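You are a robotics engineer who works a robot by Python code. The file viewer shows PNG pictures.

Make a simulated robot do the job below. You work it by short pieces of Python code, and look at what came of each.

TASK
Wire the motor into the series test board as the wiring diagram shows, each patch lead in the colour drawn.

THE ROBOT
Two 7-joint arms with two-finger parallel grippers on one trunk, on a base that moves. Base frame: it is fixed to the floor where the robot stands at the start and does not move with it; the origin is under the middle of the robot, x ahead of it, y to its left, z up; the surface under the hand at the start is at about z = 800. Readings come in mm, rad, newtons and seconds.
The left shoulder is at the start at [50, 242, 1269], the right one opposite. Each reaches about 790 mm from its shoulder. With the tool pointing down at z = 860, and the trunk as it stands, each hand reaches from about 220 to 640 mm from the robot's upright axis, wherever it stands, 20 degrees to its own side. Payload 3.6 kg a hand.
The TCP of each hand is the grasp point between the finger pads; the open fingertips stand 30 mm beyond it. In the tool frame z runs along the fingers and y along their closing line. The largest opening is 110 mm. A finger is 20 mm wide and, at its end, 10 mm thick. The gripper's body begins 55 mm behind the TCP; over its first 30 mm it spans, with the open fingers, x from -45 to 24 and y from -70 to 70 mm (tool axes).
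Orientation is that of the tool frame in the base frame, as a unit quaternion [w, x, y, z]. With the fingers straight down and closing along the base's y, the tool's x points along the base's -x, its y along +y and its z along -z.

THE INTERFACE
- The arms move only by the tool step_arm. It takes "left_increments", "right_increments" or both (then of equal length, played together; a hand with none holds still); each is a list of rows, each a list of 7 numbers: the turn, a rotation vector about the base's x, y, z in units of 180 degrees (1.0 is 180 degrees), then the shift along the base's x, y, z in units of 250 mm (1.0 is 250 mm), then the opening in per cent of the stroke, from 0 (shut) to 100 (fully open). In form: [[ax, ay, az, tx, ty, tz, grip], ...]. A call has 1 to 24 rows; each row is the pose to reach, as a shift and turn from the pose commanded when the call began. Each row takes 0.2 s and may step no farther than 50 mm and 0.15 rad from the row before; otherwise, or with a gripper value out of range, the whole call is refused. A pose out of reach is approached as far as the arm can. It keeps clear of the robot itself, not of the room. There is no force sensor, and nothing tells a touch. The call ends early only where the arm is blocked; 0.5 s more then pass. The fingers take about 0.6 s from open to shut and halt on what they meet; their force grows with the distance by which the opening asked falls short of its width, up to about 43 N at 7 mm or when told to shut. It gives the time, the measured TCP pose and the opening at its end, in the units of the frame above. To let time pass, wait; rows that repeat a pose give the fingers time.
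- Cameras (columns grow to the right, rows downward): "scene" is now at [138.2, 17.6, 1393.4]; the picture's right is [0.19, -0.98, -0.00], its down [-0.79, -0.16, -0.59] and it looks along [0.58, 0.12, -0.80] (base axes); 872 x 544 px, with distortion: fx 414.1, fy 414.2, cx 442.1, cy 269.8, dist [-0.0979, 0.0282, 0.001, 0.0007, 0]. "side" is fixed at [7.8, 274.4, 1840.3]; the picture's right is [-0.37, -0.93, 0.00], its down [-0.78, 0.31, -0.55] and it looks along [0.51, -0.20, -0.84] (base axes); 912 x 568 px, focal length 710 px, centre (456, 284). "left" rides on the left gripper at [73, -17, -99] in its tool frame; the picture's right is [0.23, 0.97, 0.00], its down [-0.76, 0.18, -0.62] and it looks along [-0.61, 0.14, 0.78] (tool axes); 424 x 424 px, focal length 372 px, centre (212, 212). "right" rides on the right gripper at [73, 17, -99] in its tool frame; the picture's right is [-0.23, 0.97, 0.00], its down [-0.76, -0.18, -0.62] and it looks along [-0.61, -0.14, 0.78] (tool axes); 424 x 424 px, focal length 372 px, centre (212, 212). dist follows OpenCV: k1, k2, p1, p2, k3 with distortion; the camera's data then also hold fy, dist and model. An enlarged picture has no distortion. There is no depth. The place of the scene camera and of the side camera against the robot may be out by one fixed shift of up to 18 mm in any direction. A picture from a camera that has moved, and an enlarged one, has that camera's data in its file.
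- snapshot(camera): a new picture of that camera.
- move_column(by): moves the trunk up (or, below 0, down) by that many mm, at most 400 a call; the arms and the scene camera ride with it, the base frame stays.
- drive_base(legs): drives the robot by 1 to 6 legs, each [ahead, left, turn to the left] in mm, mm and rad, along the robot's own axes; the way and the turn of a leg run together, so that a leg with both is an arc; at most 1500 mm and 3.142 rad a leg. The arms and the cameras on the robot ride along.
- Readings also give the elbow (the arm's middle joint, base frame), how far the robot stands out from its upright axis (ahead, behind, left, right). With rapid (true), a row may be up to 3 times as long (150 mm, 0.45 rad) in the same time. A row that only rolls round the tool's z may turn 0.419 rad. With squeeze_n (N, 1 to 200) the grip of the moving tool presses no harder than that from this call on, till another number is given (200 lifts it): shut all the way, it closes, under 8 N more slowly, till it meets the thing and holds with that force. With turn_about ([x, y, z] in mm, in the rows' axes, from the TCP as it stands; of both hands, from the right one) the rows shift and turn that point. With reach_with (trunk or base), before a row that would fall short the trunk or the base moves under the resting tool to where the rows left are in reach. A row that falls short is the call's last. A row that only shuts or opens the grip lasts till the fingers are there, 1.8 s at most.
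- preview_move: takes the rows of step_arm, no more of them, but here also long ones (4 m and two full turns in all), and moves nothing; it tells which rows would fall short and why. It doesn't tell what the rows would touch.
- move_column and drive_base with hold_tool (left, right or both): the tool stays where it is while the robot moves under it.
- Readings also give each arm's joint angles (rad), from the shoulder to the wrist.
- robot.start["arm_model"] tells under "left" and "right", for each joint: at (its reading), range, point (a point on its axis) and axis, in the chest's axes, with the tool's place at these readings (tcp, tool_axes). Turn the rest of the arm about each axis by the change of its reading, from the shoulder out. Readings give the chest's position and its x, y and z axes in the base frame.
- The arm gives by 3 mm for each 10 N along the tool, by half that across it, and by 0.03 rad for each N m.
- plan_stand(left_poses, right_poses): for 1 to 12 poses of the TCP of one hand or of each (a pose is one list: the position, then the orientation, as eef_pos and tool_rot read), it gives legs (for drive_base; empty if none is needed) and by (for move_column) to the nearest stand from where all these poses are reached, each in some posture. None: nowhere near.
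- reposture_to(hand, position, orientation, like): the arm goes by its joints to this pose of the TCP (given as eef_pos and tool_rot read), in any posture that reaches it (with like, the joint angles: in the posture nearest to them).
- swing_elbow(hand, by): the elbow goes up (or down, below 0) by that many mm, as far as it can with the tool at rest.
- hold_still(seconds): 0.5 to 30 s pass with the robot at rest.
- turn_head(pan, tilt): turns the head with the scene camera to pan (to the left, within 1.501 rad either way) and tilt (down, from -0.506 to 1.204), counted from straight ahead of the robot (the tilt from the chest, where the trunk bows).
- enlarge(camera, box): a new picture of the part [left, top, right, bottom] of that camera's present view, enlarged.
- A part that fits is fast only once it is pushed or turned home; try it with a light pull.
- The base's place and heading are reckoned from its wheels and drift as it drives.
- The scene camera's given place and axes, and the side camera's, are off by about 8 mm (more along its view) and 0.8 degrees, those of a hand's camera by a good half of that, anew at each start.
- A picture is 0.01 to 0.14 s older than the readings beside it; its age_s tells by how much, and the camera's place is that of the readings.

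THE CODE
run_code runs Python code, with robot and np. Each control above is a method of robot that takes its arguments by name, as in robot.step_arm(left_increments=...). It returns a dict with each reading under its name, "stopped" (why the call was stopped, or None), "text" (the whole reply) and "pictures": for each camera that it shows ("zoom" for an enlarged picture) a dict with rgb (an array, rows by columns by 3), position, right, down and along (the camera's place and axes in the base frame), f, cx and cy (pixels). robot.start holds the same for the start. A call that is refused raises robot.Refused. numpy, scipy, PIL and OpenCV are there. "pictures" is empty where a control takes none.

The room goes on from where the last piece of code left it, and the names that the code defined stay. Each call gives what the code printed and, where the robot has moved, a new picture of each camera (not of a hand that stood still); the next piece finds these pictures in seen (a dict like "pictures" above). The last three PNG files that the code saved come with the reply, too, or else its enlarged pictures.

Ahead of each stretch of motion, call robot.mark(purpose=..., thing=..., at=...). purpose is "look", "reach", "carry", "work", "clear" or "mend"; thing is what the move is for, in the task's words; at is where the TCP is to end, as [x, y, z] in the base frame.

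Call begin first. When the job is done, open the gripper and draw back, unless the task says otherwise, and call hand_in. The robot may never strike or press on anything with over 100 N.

Request:
begin()

```text
The code runs in /workdir/runs/start0.
t: 0.0
left_eef_pos: [497.3, 238.1, 1302.9]
left_tool_rot: [0.001, 0.0, 1.0, 0.0]
left_width: 109.9
left_joint angles: [2.229, 0.641, -1.751, 1.374, 2.834, -2.304, 1.59]
left_elbow: [278.5, 406.4, 1411.5]
right_eef_pos: [408.2, -150.0, 1297.6]
right_tool_rot: [0.0, 0.0, 1.0, 0.0]
right_width: 110.1
right_joint angles: [2.265, 0.614, -1.651, 1.747, -1.791, 2.178, -2.744]
right_elbow: [273.6, -400.5, 1424.3]
trunk travel left (down, up): [-383.0, 380.0]
robot x, y, heading: [2.4, 4.2, 0.003]
stands out: [550.0, 270.0, 477.0, 462.0]
chest position: [31.6, -0.2, 1269.5]
chest axes: [[0.9965, 0.0, -0.0836], [0.0, 1.0, 0.0], [0.0836, 0.0, 0.9965]]
head pan, tilt: [0.195, 0.934]
at 0 s; pictures: scene, right, left, side
```

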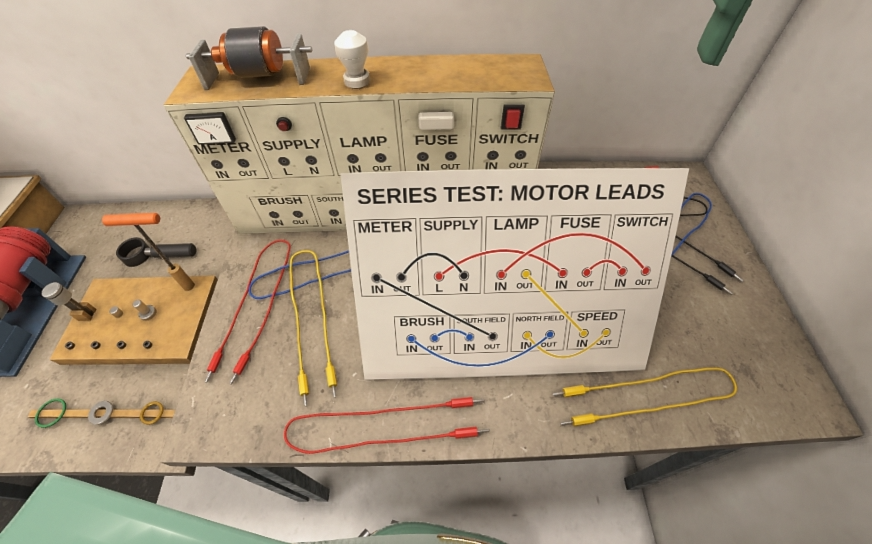

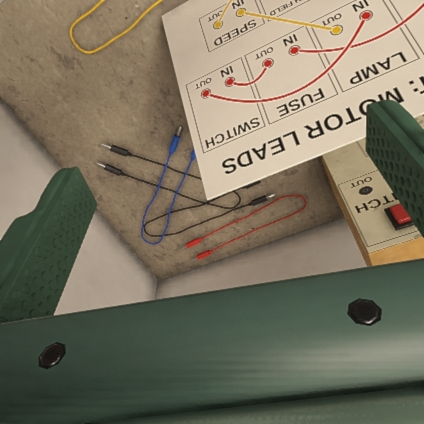

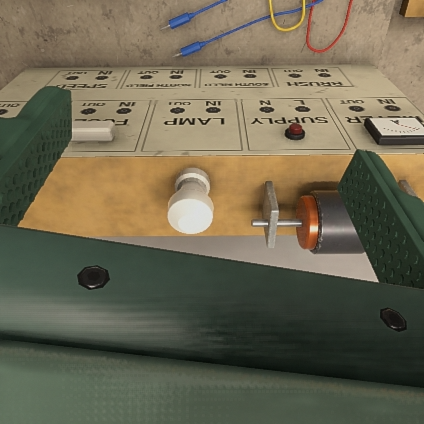

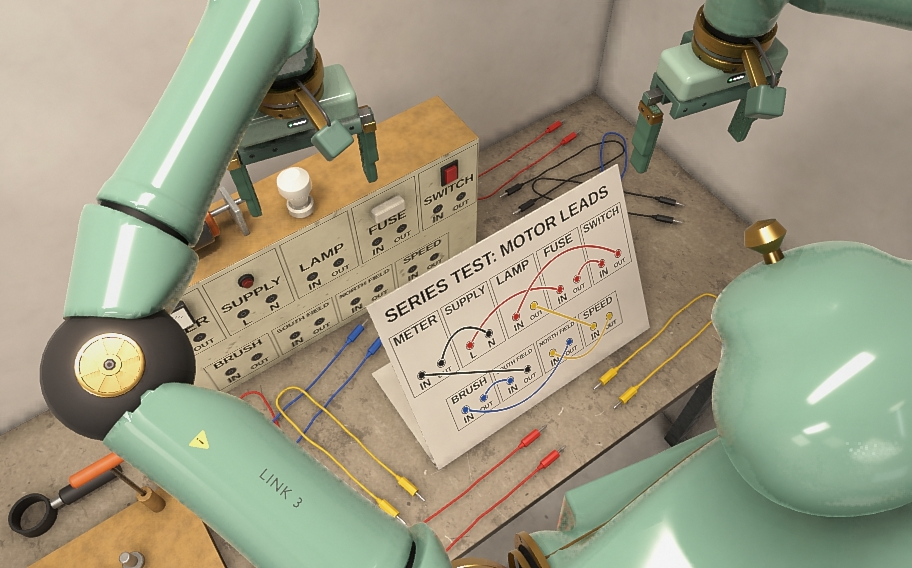

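```python
print(robot.start.keys())
for k,v in robot.start.items():
    if k not in('pictures','text'): print(k,v)
for k,v in robot.start['pictures'].items():
    print(k,{a:b for a,b in v.items() if a!='rgb'})
r=robot.enlarge(camera='scene',box=[335,160,700,388])
r=robot.enlarge(camera='side',box=[355,150,675,480])
r=robot.enlarge(camera='side',box=[170,110,510,420])
```

```text
dict_keys(['stopped', 'text', 't', 'left_eef_pos', 'left_tool_rot', 'left_width', 'left_joint angles', 'left_elbow', 'right_eef_pos', 'right_tool_rot', 'right_width', 'right_joint angles', 'right_elbow', 'trunk travel left (down, up)', 'robot x, y, heading', 'stands out', 'chest position', 'chest axes', 'head pan, tilt', 'pictures', 'arm_model'])
stopped None
t 0.0
left_eef_pos [497.3, 238.1, 1302.9]
left_tool_rot [0.001, 0.0, 1.0, 0.0]
left_width 109.9
left_joint angles [2.229, 0.641, -1.751, 1.374, 2.834, -2.304, 1.59]
left_elbow [278.5, 406.4, 1411.5]
right_eef_pos [408.2, -150.0, 1297.6]
right_tool_rot [0.0, 0.0, 1.0, 0.0]
right_width 110.1
right_joint angles [2.265, 0.614, -1.651, 1.747, -1.791, 2.178, -2.744]
right_elbow [273.6, -400.5, 1424.3]
trunk travel left (down, up) [-383.0, 380.0]
robot x, y, heading [2.4, 4.2, 0.003]
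stands out [550.0, 270.0, 477.0, 462.0]
chest position [31.6, -0.2, 1269.5]
chest axes [[0.9965, 0.0, -0.0836], [0.0, 1.0, 0.0], [0.0836, 0.0, 0.9965]]
head pan, tilt [0.195, 0.934]
arm_model {'left': {'at': [2.22896, 0.64001, -1.75022, 1.37323, 2.83424, -2.30436, 1.59017], 'range': [[-1.15192, 2.96706], [-0.40143, 2.56563], [-2.56563, 2.56563], [0.03491, 2.51327], [-2.86234, 2.86234], [-2.86234, 2.86234], [-3.00197, 3.00197]], 'point': [[19.3, 173.6, 0.2], [19.3, 241.7, 0.2], [78.7, 297.6, 46.2], [234.0, 405.0, 159.8], [312.2, 366.1, 201.2], [446.8, 237.5, 262.0], [451.4, 237.5, 207.2]], 'axis': [[0.0, -1.0, 0.0], [-0.612, 0.0, 0.7908], [-0.6343, -0.5972, -0.4909], [0.5179, 0.1432, -0.8434], [-0.6873, 0.6566, -0.3106], [-0.9047, 0.0162, 0.4258], [-0.0838, 0.0, 0.9965]], 'slides': [False, False, False, False, False, False, False], 'tcp': [462.7, 237.5, 72.7], 'tool_axes': [[-0.9965, -0.0007, -0.0838], [-0.0007, 1.0, -0.0001], [0.0838, 0.0, -0.9965]]}, 'right': {'at': [2.26614, 0.61366, -1.65161, 1.74638, -1.79088, 2.17835, -2.74348], 'range': [[-1.15192, 2.96706], [-0.40143, 2.56563], [-2.56563, 2.56563], [0.03491, 2.51327], [-2.86234, 2.86234], [-2.86234, 2.86234], [-3.00197, 3.00197]], 'point': [[19.4, -173.7, 0.2], [19.4, -241.7, 0.2], [78.1, -295.6, 49.3], [229.5, -397.6, 172.7], [284.6, -326.8, 208.6], [358.0, -150.0, 249.7], [362.6, -150.0, 194.9]], 'axis': [[0.0, -1.0, 0.0], [0.641, 0.0, -0.7675], [0.6275, -0.5758, 0.5241], [-0.6033, 0.0659, 0.7948], [0.375, 0.903, 0.2097], [-0.2931, 0.798, -0.5266], [0.0835, -0.0002, -0.9965]], 'slides': [False, False, False, False, False, False, False], 'tcp': [373.9, -150.0, 60.3], 'tool_axes': [[-0.9965, -0.0005, -0.0835], [-0.0005, 1.0, -0.0002], [0.0835, -0.0002, -0.9965]]}}
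scene {'position': array([ 138.2,   17.6, 1393.4]), 'right': array([ 1.943e-01, -9.809e-01, -1.000e-04]), 'down': array([-0.7889, -0.1562, -0.5944]), 'along': array([ 0.583 ,  0.1155, -0.8042]), 'f': 414.1, 'cx': 442.1, 'cy': 269.8, 'fy': 414.2, 'dist': array([-0.0979,  0.0282,  0.001 ,  0.0007,  0.    ]), 'model': 'radial', 'age_s': 0.037}
right {'position': array([ 335.5, -132. , 1396.4]), 'right': array([ 2.281e-01,  9.737e-01, -5.000e-04]), 'down': array([ 0.7603, -0.1778,  0.6248]), 'along': array([ 0.6082, -0.143 , -0.7808]), 'f': 372.5, 'cx': 212.0, 'cy': 212.0, 'age_s': 0.038}
left {'position': array([ 426.3,  221.9, 1400.8]), 'right': array([-2.280e-01,  9.737e-01, -2.000e-04]), 'down': array([0.7613, 0.1785, 0.6235]), 'along': array([ 0.6071,  0.142 , -0.7819]), 'f': 372.5, 'cx': 212.0, 'cy': 212.0, 'age_s': 0.04}
side {'position': array([   7.8,  274.4, 1840.3]), 'right': array([-0.3694, -0.9293,  0.    ]), 'down': array([-0.7773,  0.3089, -0.5481]), 'along': array([ 0.5093, -0.2024, -0.8364]), 'f': 710.4, 'cx': 456.0, 'cy': 284.0, 'age_s': 0.09}
at 0 s; pictures: 002_zoom.png, 003_zoom.png, 004_zoom.png
```

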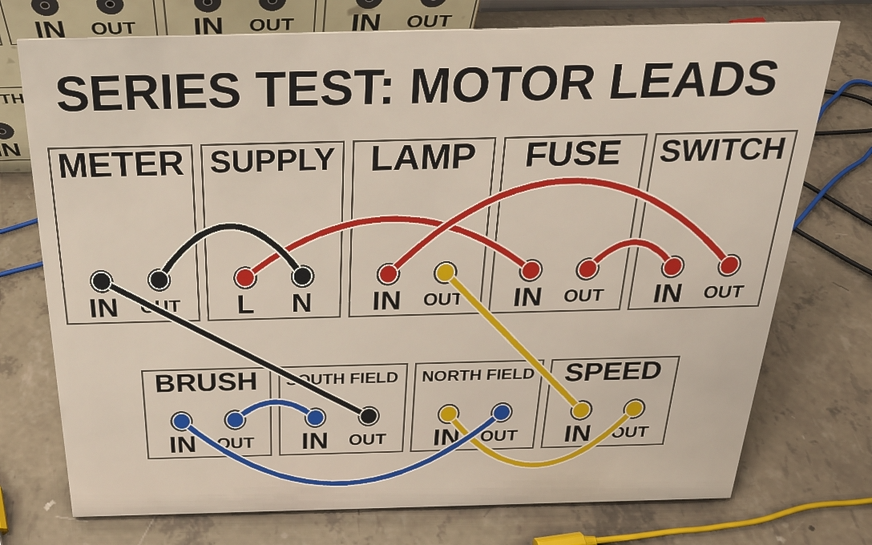

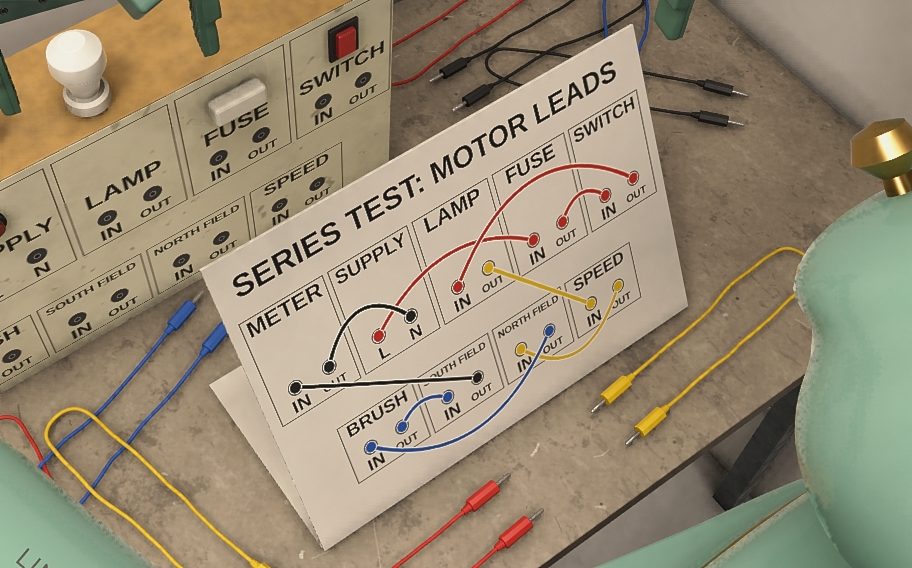

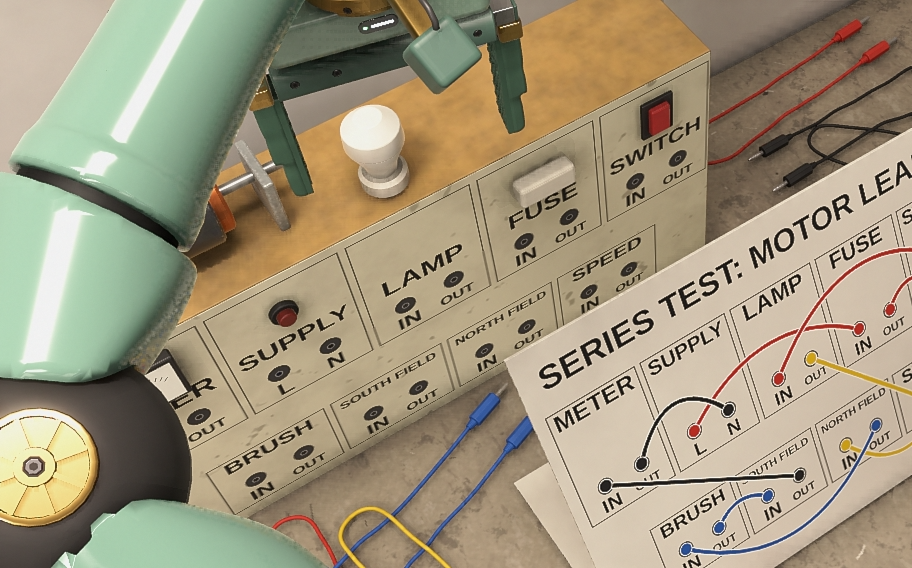

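```python
import cv2, os
from PIL import Image
from scipy.spatial.transform import Rotation as Rot
from scipy.optimize import least_squares
np.set_printoptions(precision=3,suppress=True,linewidth=150)
def ray(cam,uv):
    u,v=uv
    if 'dist' in cam and cam.get('dist') is not None:
        K=np.array([[cam['f'],0,cam['cx']],[0,cam.get('fy',cam['f']),cam['cy']],[0,0,1]])
        x,y=cv2.undistortPointsIter(np.array([[[u,v]]],float),K,np.array(cam['dist']),None,None,(3,100,1e-9))[0,0]
    else:
        x=(u-cam['cx'])/cam['f'];y=(v-cam['cy'])/cam['f']
    d=np.array(cam['along'])+x*np.array(cam['right'])+y*np.array(cam['down'])
    return np.array(cam['position'],float),d/np.linalg.norm(d)
def proj(cam,P):
    P=np.array(P,float)-cam['position']
    z=P@cam['along'];x=P@cam['right']/z;y=P@cam['down']/z
    if 'dist' in cam and cam.get('dist') is not None:
        k1,k2,p1,p2,k3=cam['dist'];r2=x*x+y*y;s=1+k1*r2+k2*r2**2+k3*r2**3
        x,y=x*s+2*p1*x*y+p2*(r2+2*x*x),y*s+p1*(r2+2*y*y)+2*p2*x*y
    return np.stack([cam['cx']+cam['f']*x,cam['cy']+cam.get('fy',cam['f'])*y],-1)
def onz(cam,uv,z):
    o,d=ray(cam,uv);return o+d*(z-o[2])/d[2]
def onplane(cam,uv,p,n):
    o,d=ray(cam,uv);return o+d*((np.array(p)-o)@n)/(d@n)
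def tri(*obs):
    A=np.zeros((3,3));b=np.zeros(3);L=[]
    for c,uv in obs:
        o,d=ray(c,uv);M=np.eye(3)-np.outer(d,d);A+=M;b+=M@o;L.append((o,M))
    P=np.linalg.solve(A,b)
    return P,[round(float(np.linalg.norm(M@(P-o))),1) for o,M in L]
S0=robot.start['pictures']
Z={}
def zoom(name,camera,box):
    r=robot.enlarge(camera=camera,box=box);Z[name]=r['pictures']['zoom'];return Z[name]
z=zoom('sc_board','scene',[155,20,575,282]);print({a:b for a,b in z.items() if a!='rgb'})
zoom('sc_left','scene',[170,215,490,465])
zoom('sd_right','side',[470,100,700,245])
```

```text
{'position': array([ 138.2,   17.6, 1393.4]), 'right': array([ 0.194, -0.981, -0.   ]), 'down': array([-0.789, -0.156, -0.594]), 'along': array([ 0.583,  0.116, -0.804]), 'f': 800.5, 'cx': 600.8, 'cy': 520.7, 'age_s': 0.037}
at 0 s; pictures: 005_zoom.png, 006_zoom.png, 007_zoom.png
```

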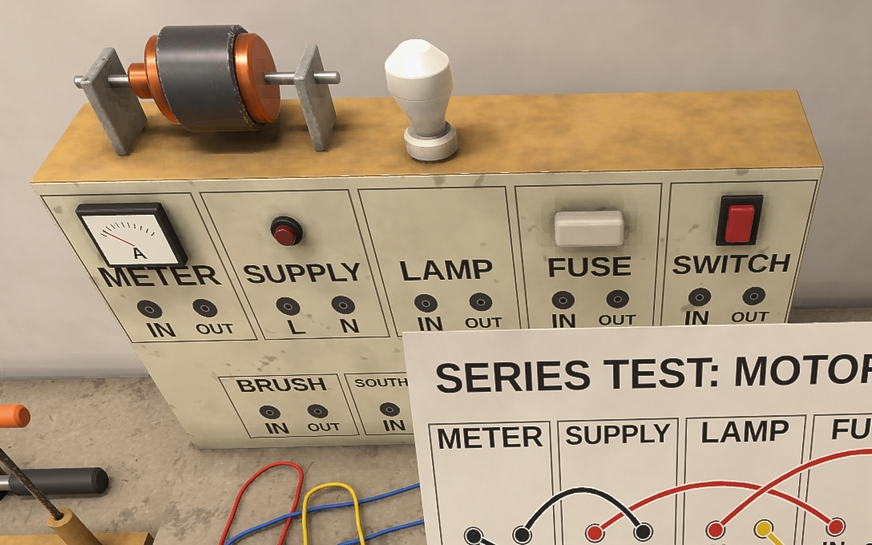

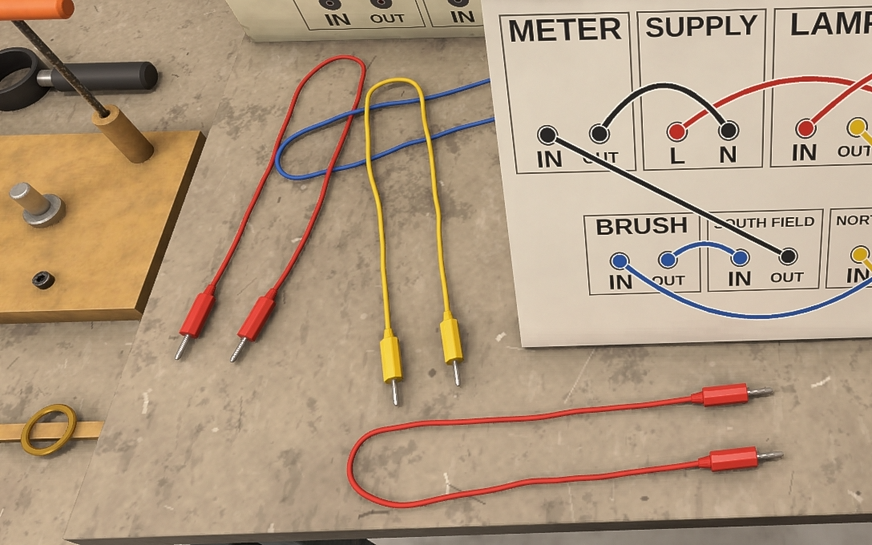

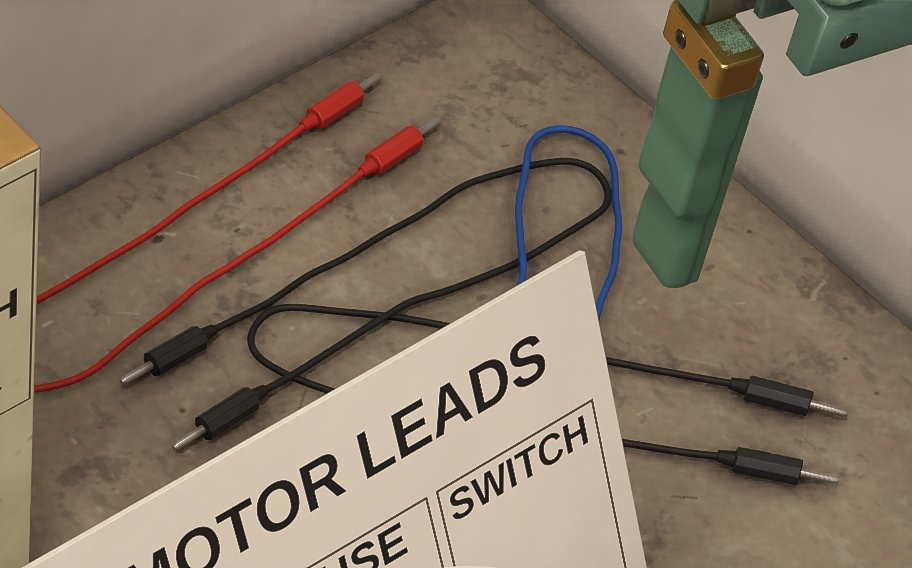

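```python
zoom('sc_card','scene',[335,160,700,388])
zoom('sd_card','side',[355,150,675,480])
zoom('sd_board','side',[170,110,510,420])
A=Z['sc_card'];B=Z['sd_card'];C=Z['sc_board'];D=Z['sd_board'];E=Z['sc_left']
pts={'card TL':((A,(19,39)),(B,(201,268))),'card TR':((A,(839,22)),(B,(632,25))),'card BL':((A,(74,516)),(B,(325,549))),'card BR':((A,(731,496)),(B,(688,305))),
'board TR':((C,(822,166)),(D,(709,52))),'board TRback':((C,(797,90)),(D,(649,-11))),
'sup L':((C,(287,306)),(D,(279,373))),'sup N':((C,(343,304)),(D,(331,345))),'lamp in':((C,(426,302)),(D,(405,305))),'lamp out':((C,(481,301)),(D,(454,279))),
'fuse in':((C,(563,299)),(D,(524,241))),'fuse out':((C,(617,298)),(D,(569,217))),'sw in':((C,(699,296)),(D,(635,181))),'sw out':((C,(754,295)),(D,(677,158))),
'meter out':((C,(204,307)),(D,(199,417))),'brush in':((C,(269,412)),(D,(256,480))),'brush out':((C,(318,411)),(D,(304,453))),'south in':((C,(390,409)),(D,(374,414))),
'red plug1':((E,(724,394)),(B,(483,493))),'red plug2':((E,(733,458)),(B,(516,530))),
'lamp top':((C,(417,45)),(D,(371,118)))}
for k,o in pts.items(): print(k,*tri(*o))
```

```text
card TL [ 484.424  206.114 1075.139] [0.4, 0.4]
card TR [ 580.261 -203.874 1073.949] [0.8, 0.8]
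card BL [336.903 170.744 822.163] [0.7, 0.7]
card BR [ 420.055 -224.329  845.565] [1.3, 1.3]
board TR [ 686.768  -30.212 1092.398] [0.3, 0.3]
board TRback [ 753.107   -5.535 1110.551] [0.8, 0.8]
sup L [594.58  362.495 983.096] [0.6, 0.6]
sup N [604.406 319.274 983.865] [0.8, 0.8]
lamp in [619.973 255.748 983.366] [1.0, 1.0]
lamp out [628.92  212.62  984.265] [0.8, 0.8]
fuse in [643.413 148.776 985.051] [0.5, 0.5]
fuse out [652.65  106.607 985.512] [0.4, 0.4]
sw in [667.58   42.572 985.997] [0.0, 0.0]
sw out [679.198  -0.356 984.497] [0.2, 0.2]
meter out [579.478 426.381 983.243] [1.4, 1.4]
brush in [581.461 414.525 864.903] [1.7, 1.7]
brush out [592.06  371.876 863.99 ] [1.8, 1.8]
south in [605.97  307.533 865.38 ] [1.8, 1.8]
red plug1 [327.779  27.938 834.794] [0.0, 0.0]
red plug2 [288.517  15.651 834.131] [0.7, 0.7]
lamp top [ 652.219  239.758 1162.484] [1.0, 1.0]
at 0 s; pictures: 008_zoom.png, 009_zoom.png, 010_zoom.png
```

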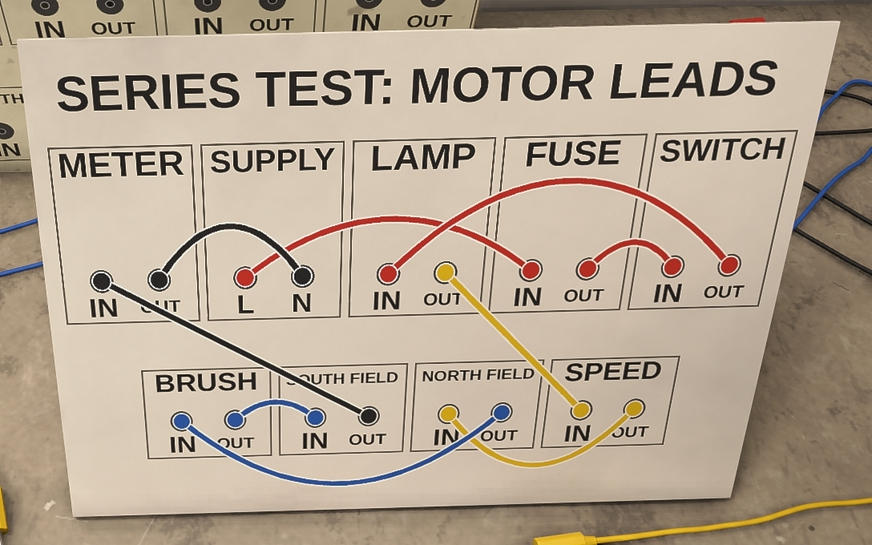

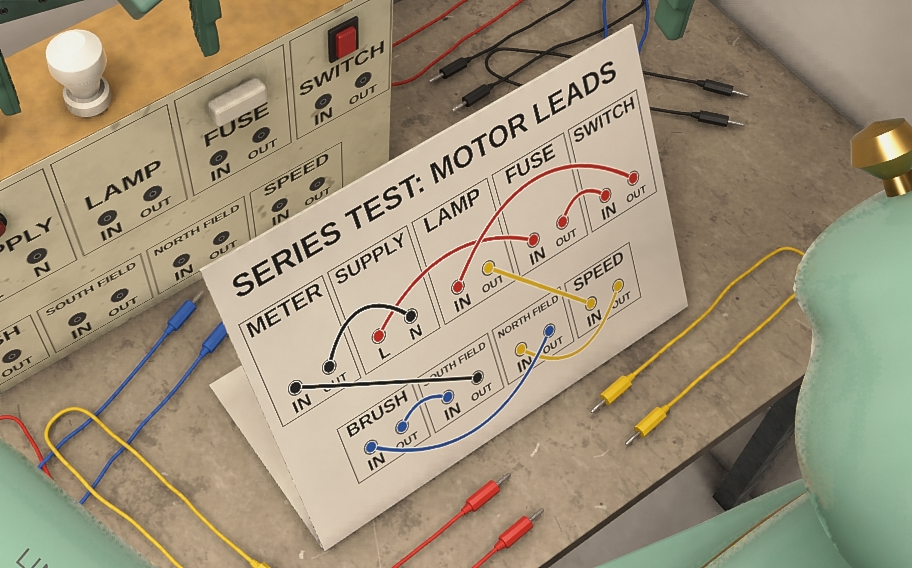

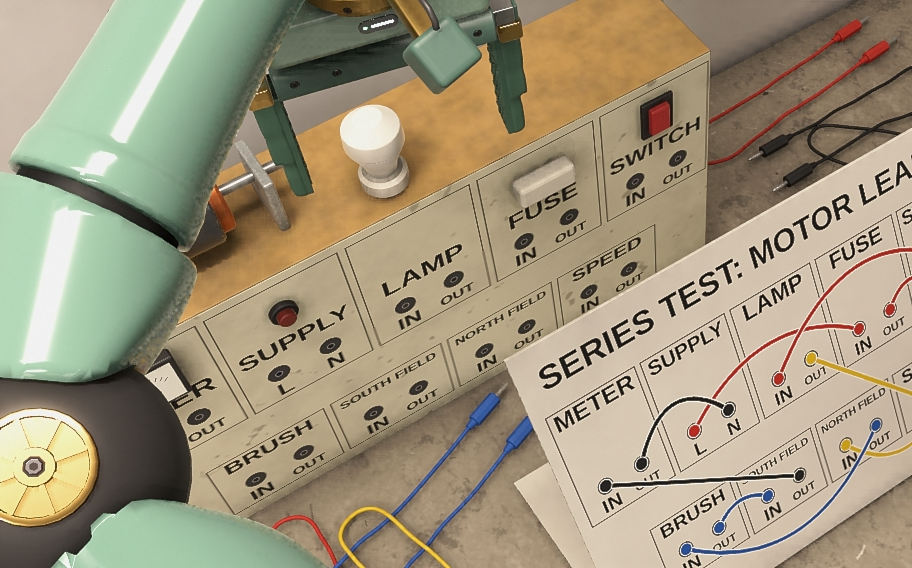

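```python
z=zoom('l_board','left',[0,0,424,260]);print(z['rgb'].shape)
zoom('r_all','right',[60,0,424,290])
zoom('r_leads','right',[80,100,320,280])
```

```text
(424, 424, 3)
at 0 s; pictures: 011_zoom.png, 012_zoom.png, 013_zoom.png
```

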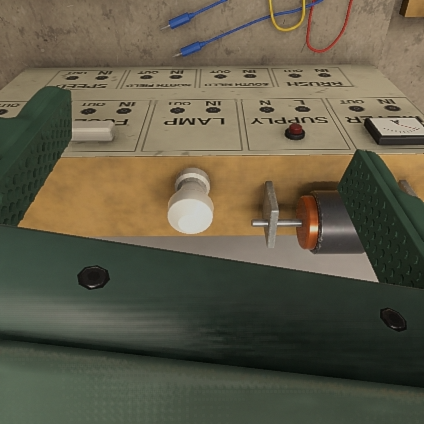

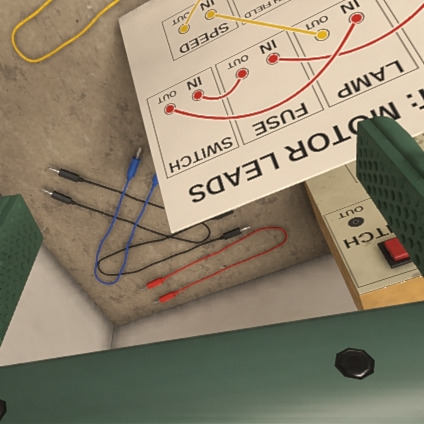

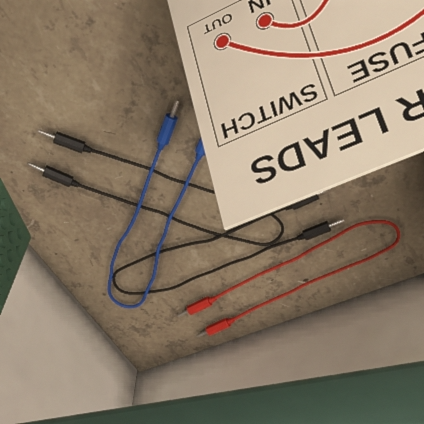

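```python
def mosaic(camera,box,scale=3):
    # hi-res undistorted picture of part of a camera's view
    W,H={'scene':(872,544),'side':(912,568),'left':(424,424),'right':(424,424)}[camera]
    l,t,r_,b=box;w=W/scale;h=H/scale
    nx=max(1,int(np.ceil((r_-l-w)/(w*0.85)))+1);ny=max(1,int(np.ceil((b-t-h)/(h*0.85)))+1)
    xs=np.linspace(l,max(l,r_-w),nx);ys=np.linspace(t,max(t,b-h),ny)
    tiles=[]
    for y in ys:
        for x in xs:
            x=min(x,W-w);y=min(y,H-h)
            tiles.append(robot.enlarge(camera=camera,box=[int(x),int(y),int(x+w),int(y+h)])['pictures']['zoom'])
    f=float(np.median([T['f'] for T in tiles]))
    ext=np.array([[(-T['cx'])/T['f'],(-T['cy'])/T['f'],(T['rgb'].shape[1]-T['cx'])/T['f'],(T['rgb'].shape[0]-T['cy'])/T['f']] for T in tiles])
    x0,y0=ext[:,:2].min(0);x1,y1=ext[:,2:].max(0)
    out=np.zeros((int((y1-y0)*f),int((x1-x0)*f),3),np.uint8);cx=-x0*f;cy=-y0*f
    for T in tiles:
        s=f/T['f'];M=np.array([[s,0,cx-s*T['cx']+0.5*(s-1)],[0,s,cy-s*T['cy']+0.5*(s-1)]])
        im=cv2.warpAffine(T['rgb'],M,out.shape[1::-1],flags=cv2.INTER_LINEAR)
        m=cv2.warpAffine(np.ones(T['rgb'].shape[:2],np.uint8)*255,M,out.shape[1::-1])>254
        out[m]=im[m]
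    c={k:tiles[0][k] for k in('position','right','down','along')};c.update(f=f,cx=cx,cy=cy,rgb=out)
    return c
def save(c,name):
    Image.fromarray(c['rgb'] if isinstance(c,dict) else c).save(name+'.png')
M0={}
M0['left']=mosaic('left',[0,0,424,260],3.5);save(M0['left'],'m_left')
M0['right']=mosaic('right',[0,0,424,300],3.5);save(M0['right'],'m_right')
print(M0['left']['rgb'].shape,M0['right']['rgb'].shape)
```

```text
(903, 1473, 3) (1042, 1473, 3)
at 0 s; pictures: m_left.png, m_right.png
```

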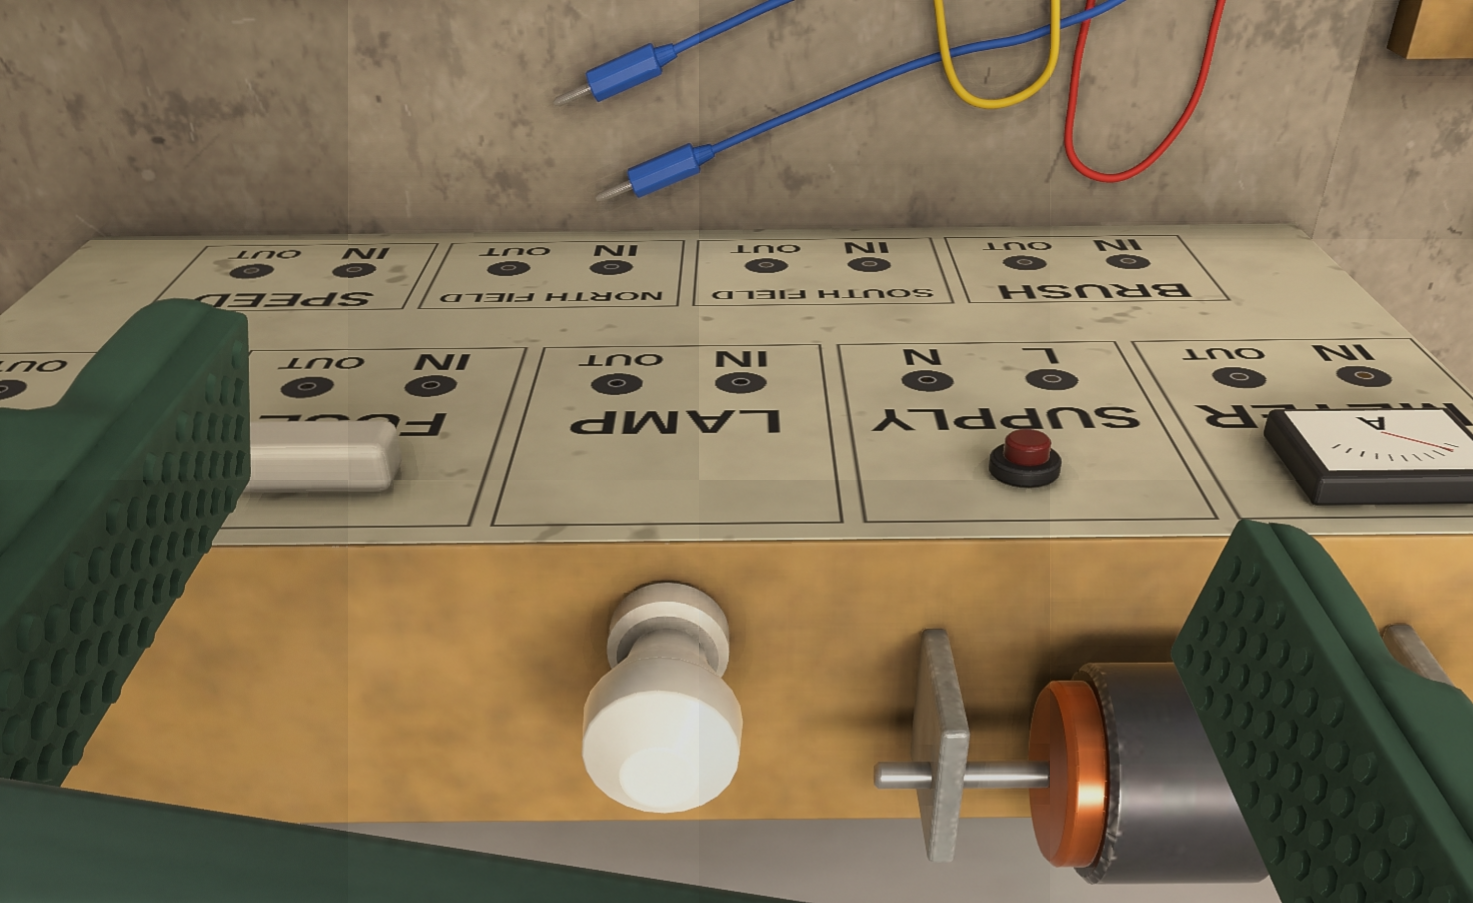

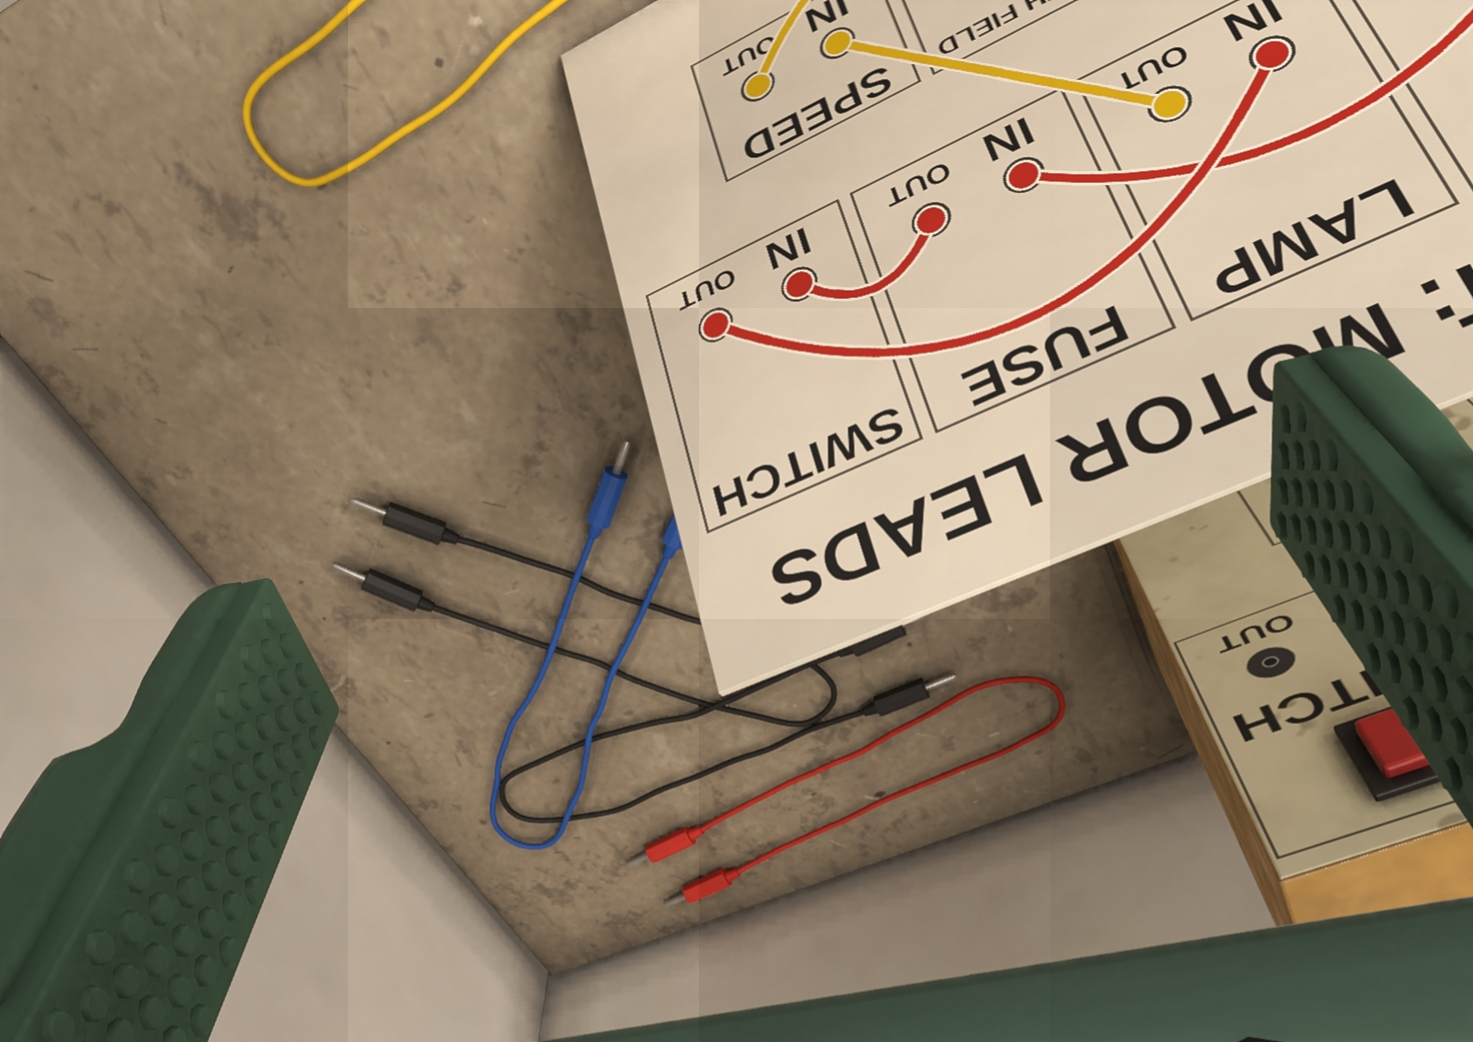

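```python
M0['scene']=mosaic('scene',[150,20,780,480],2.6);save(M0['scene'],'m_scene')
M0['side']=mosaic('side',[170,60,780,568],3);save(M0['side'],'m_side')
print(M0['scene']['rgb'].shape,M0['side']['rgb'].shape)
```

```text
(1208, 1670, 3) (1524, 1833, 3)
at 0 s; pictures: m_scene.png, m_side.png
```

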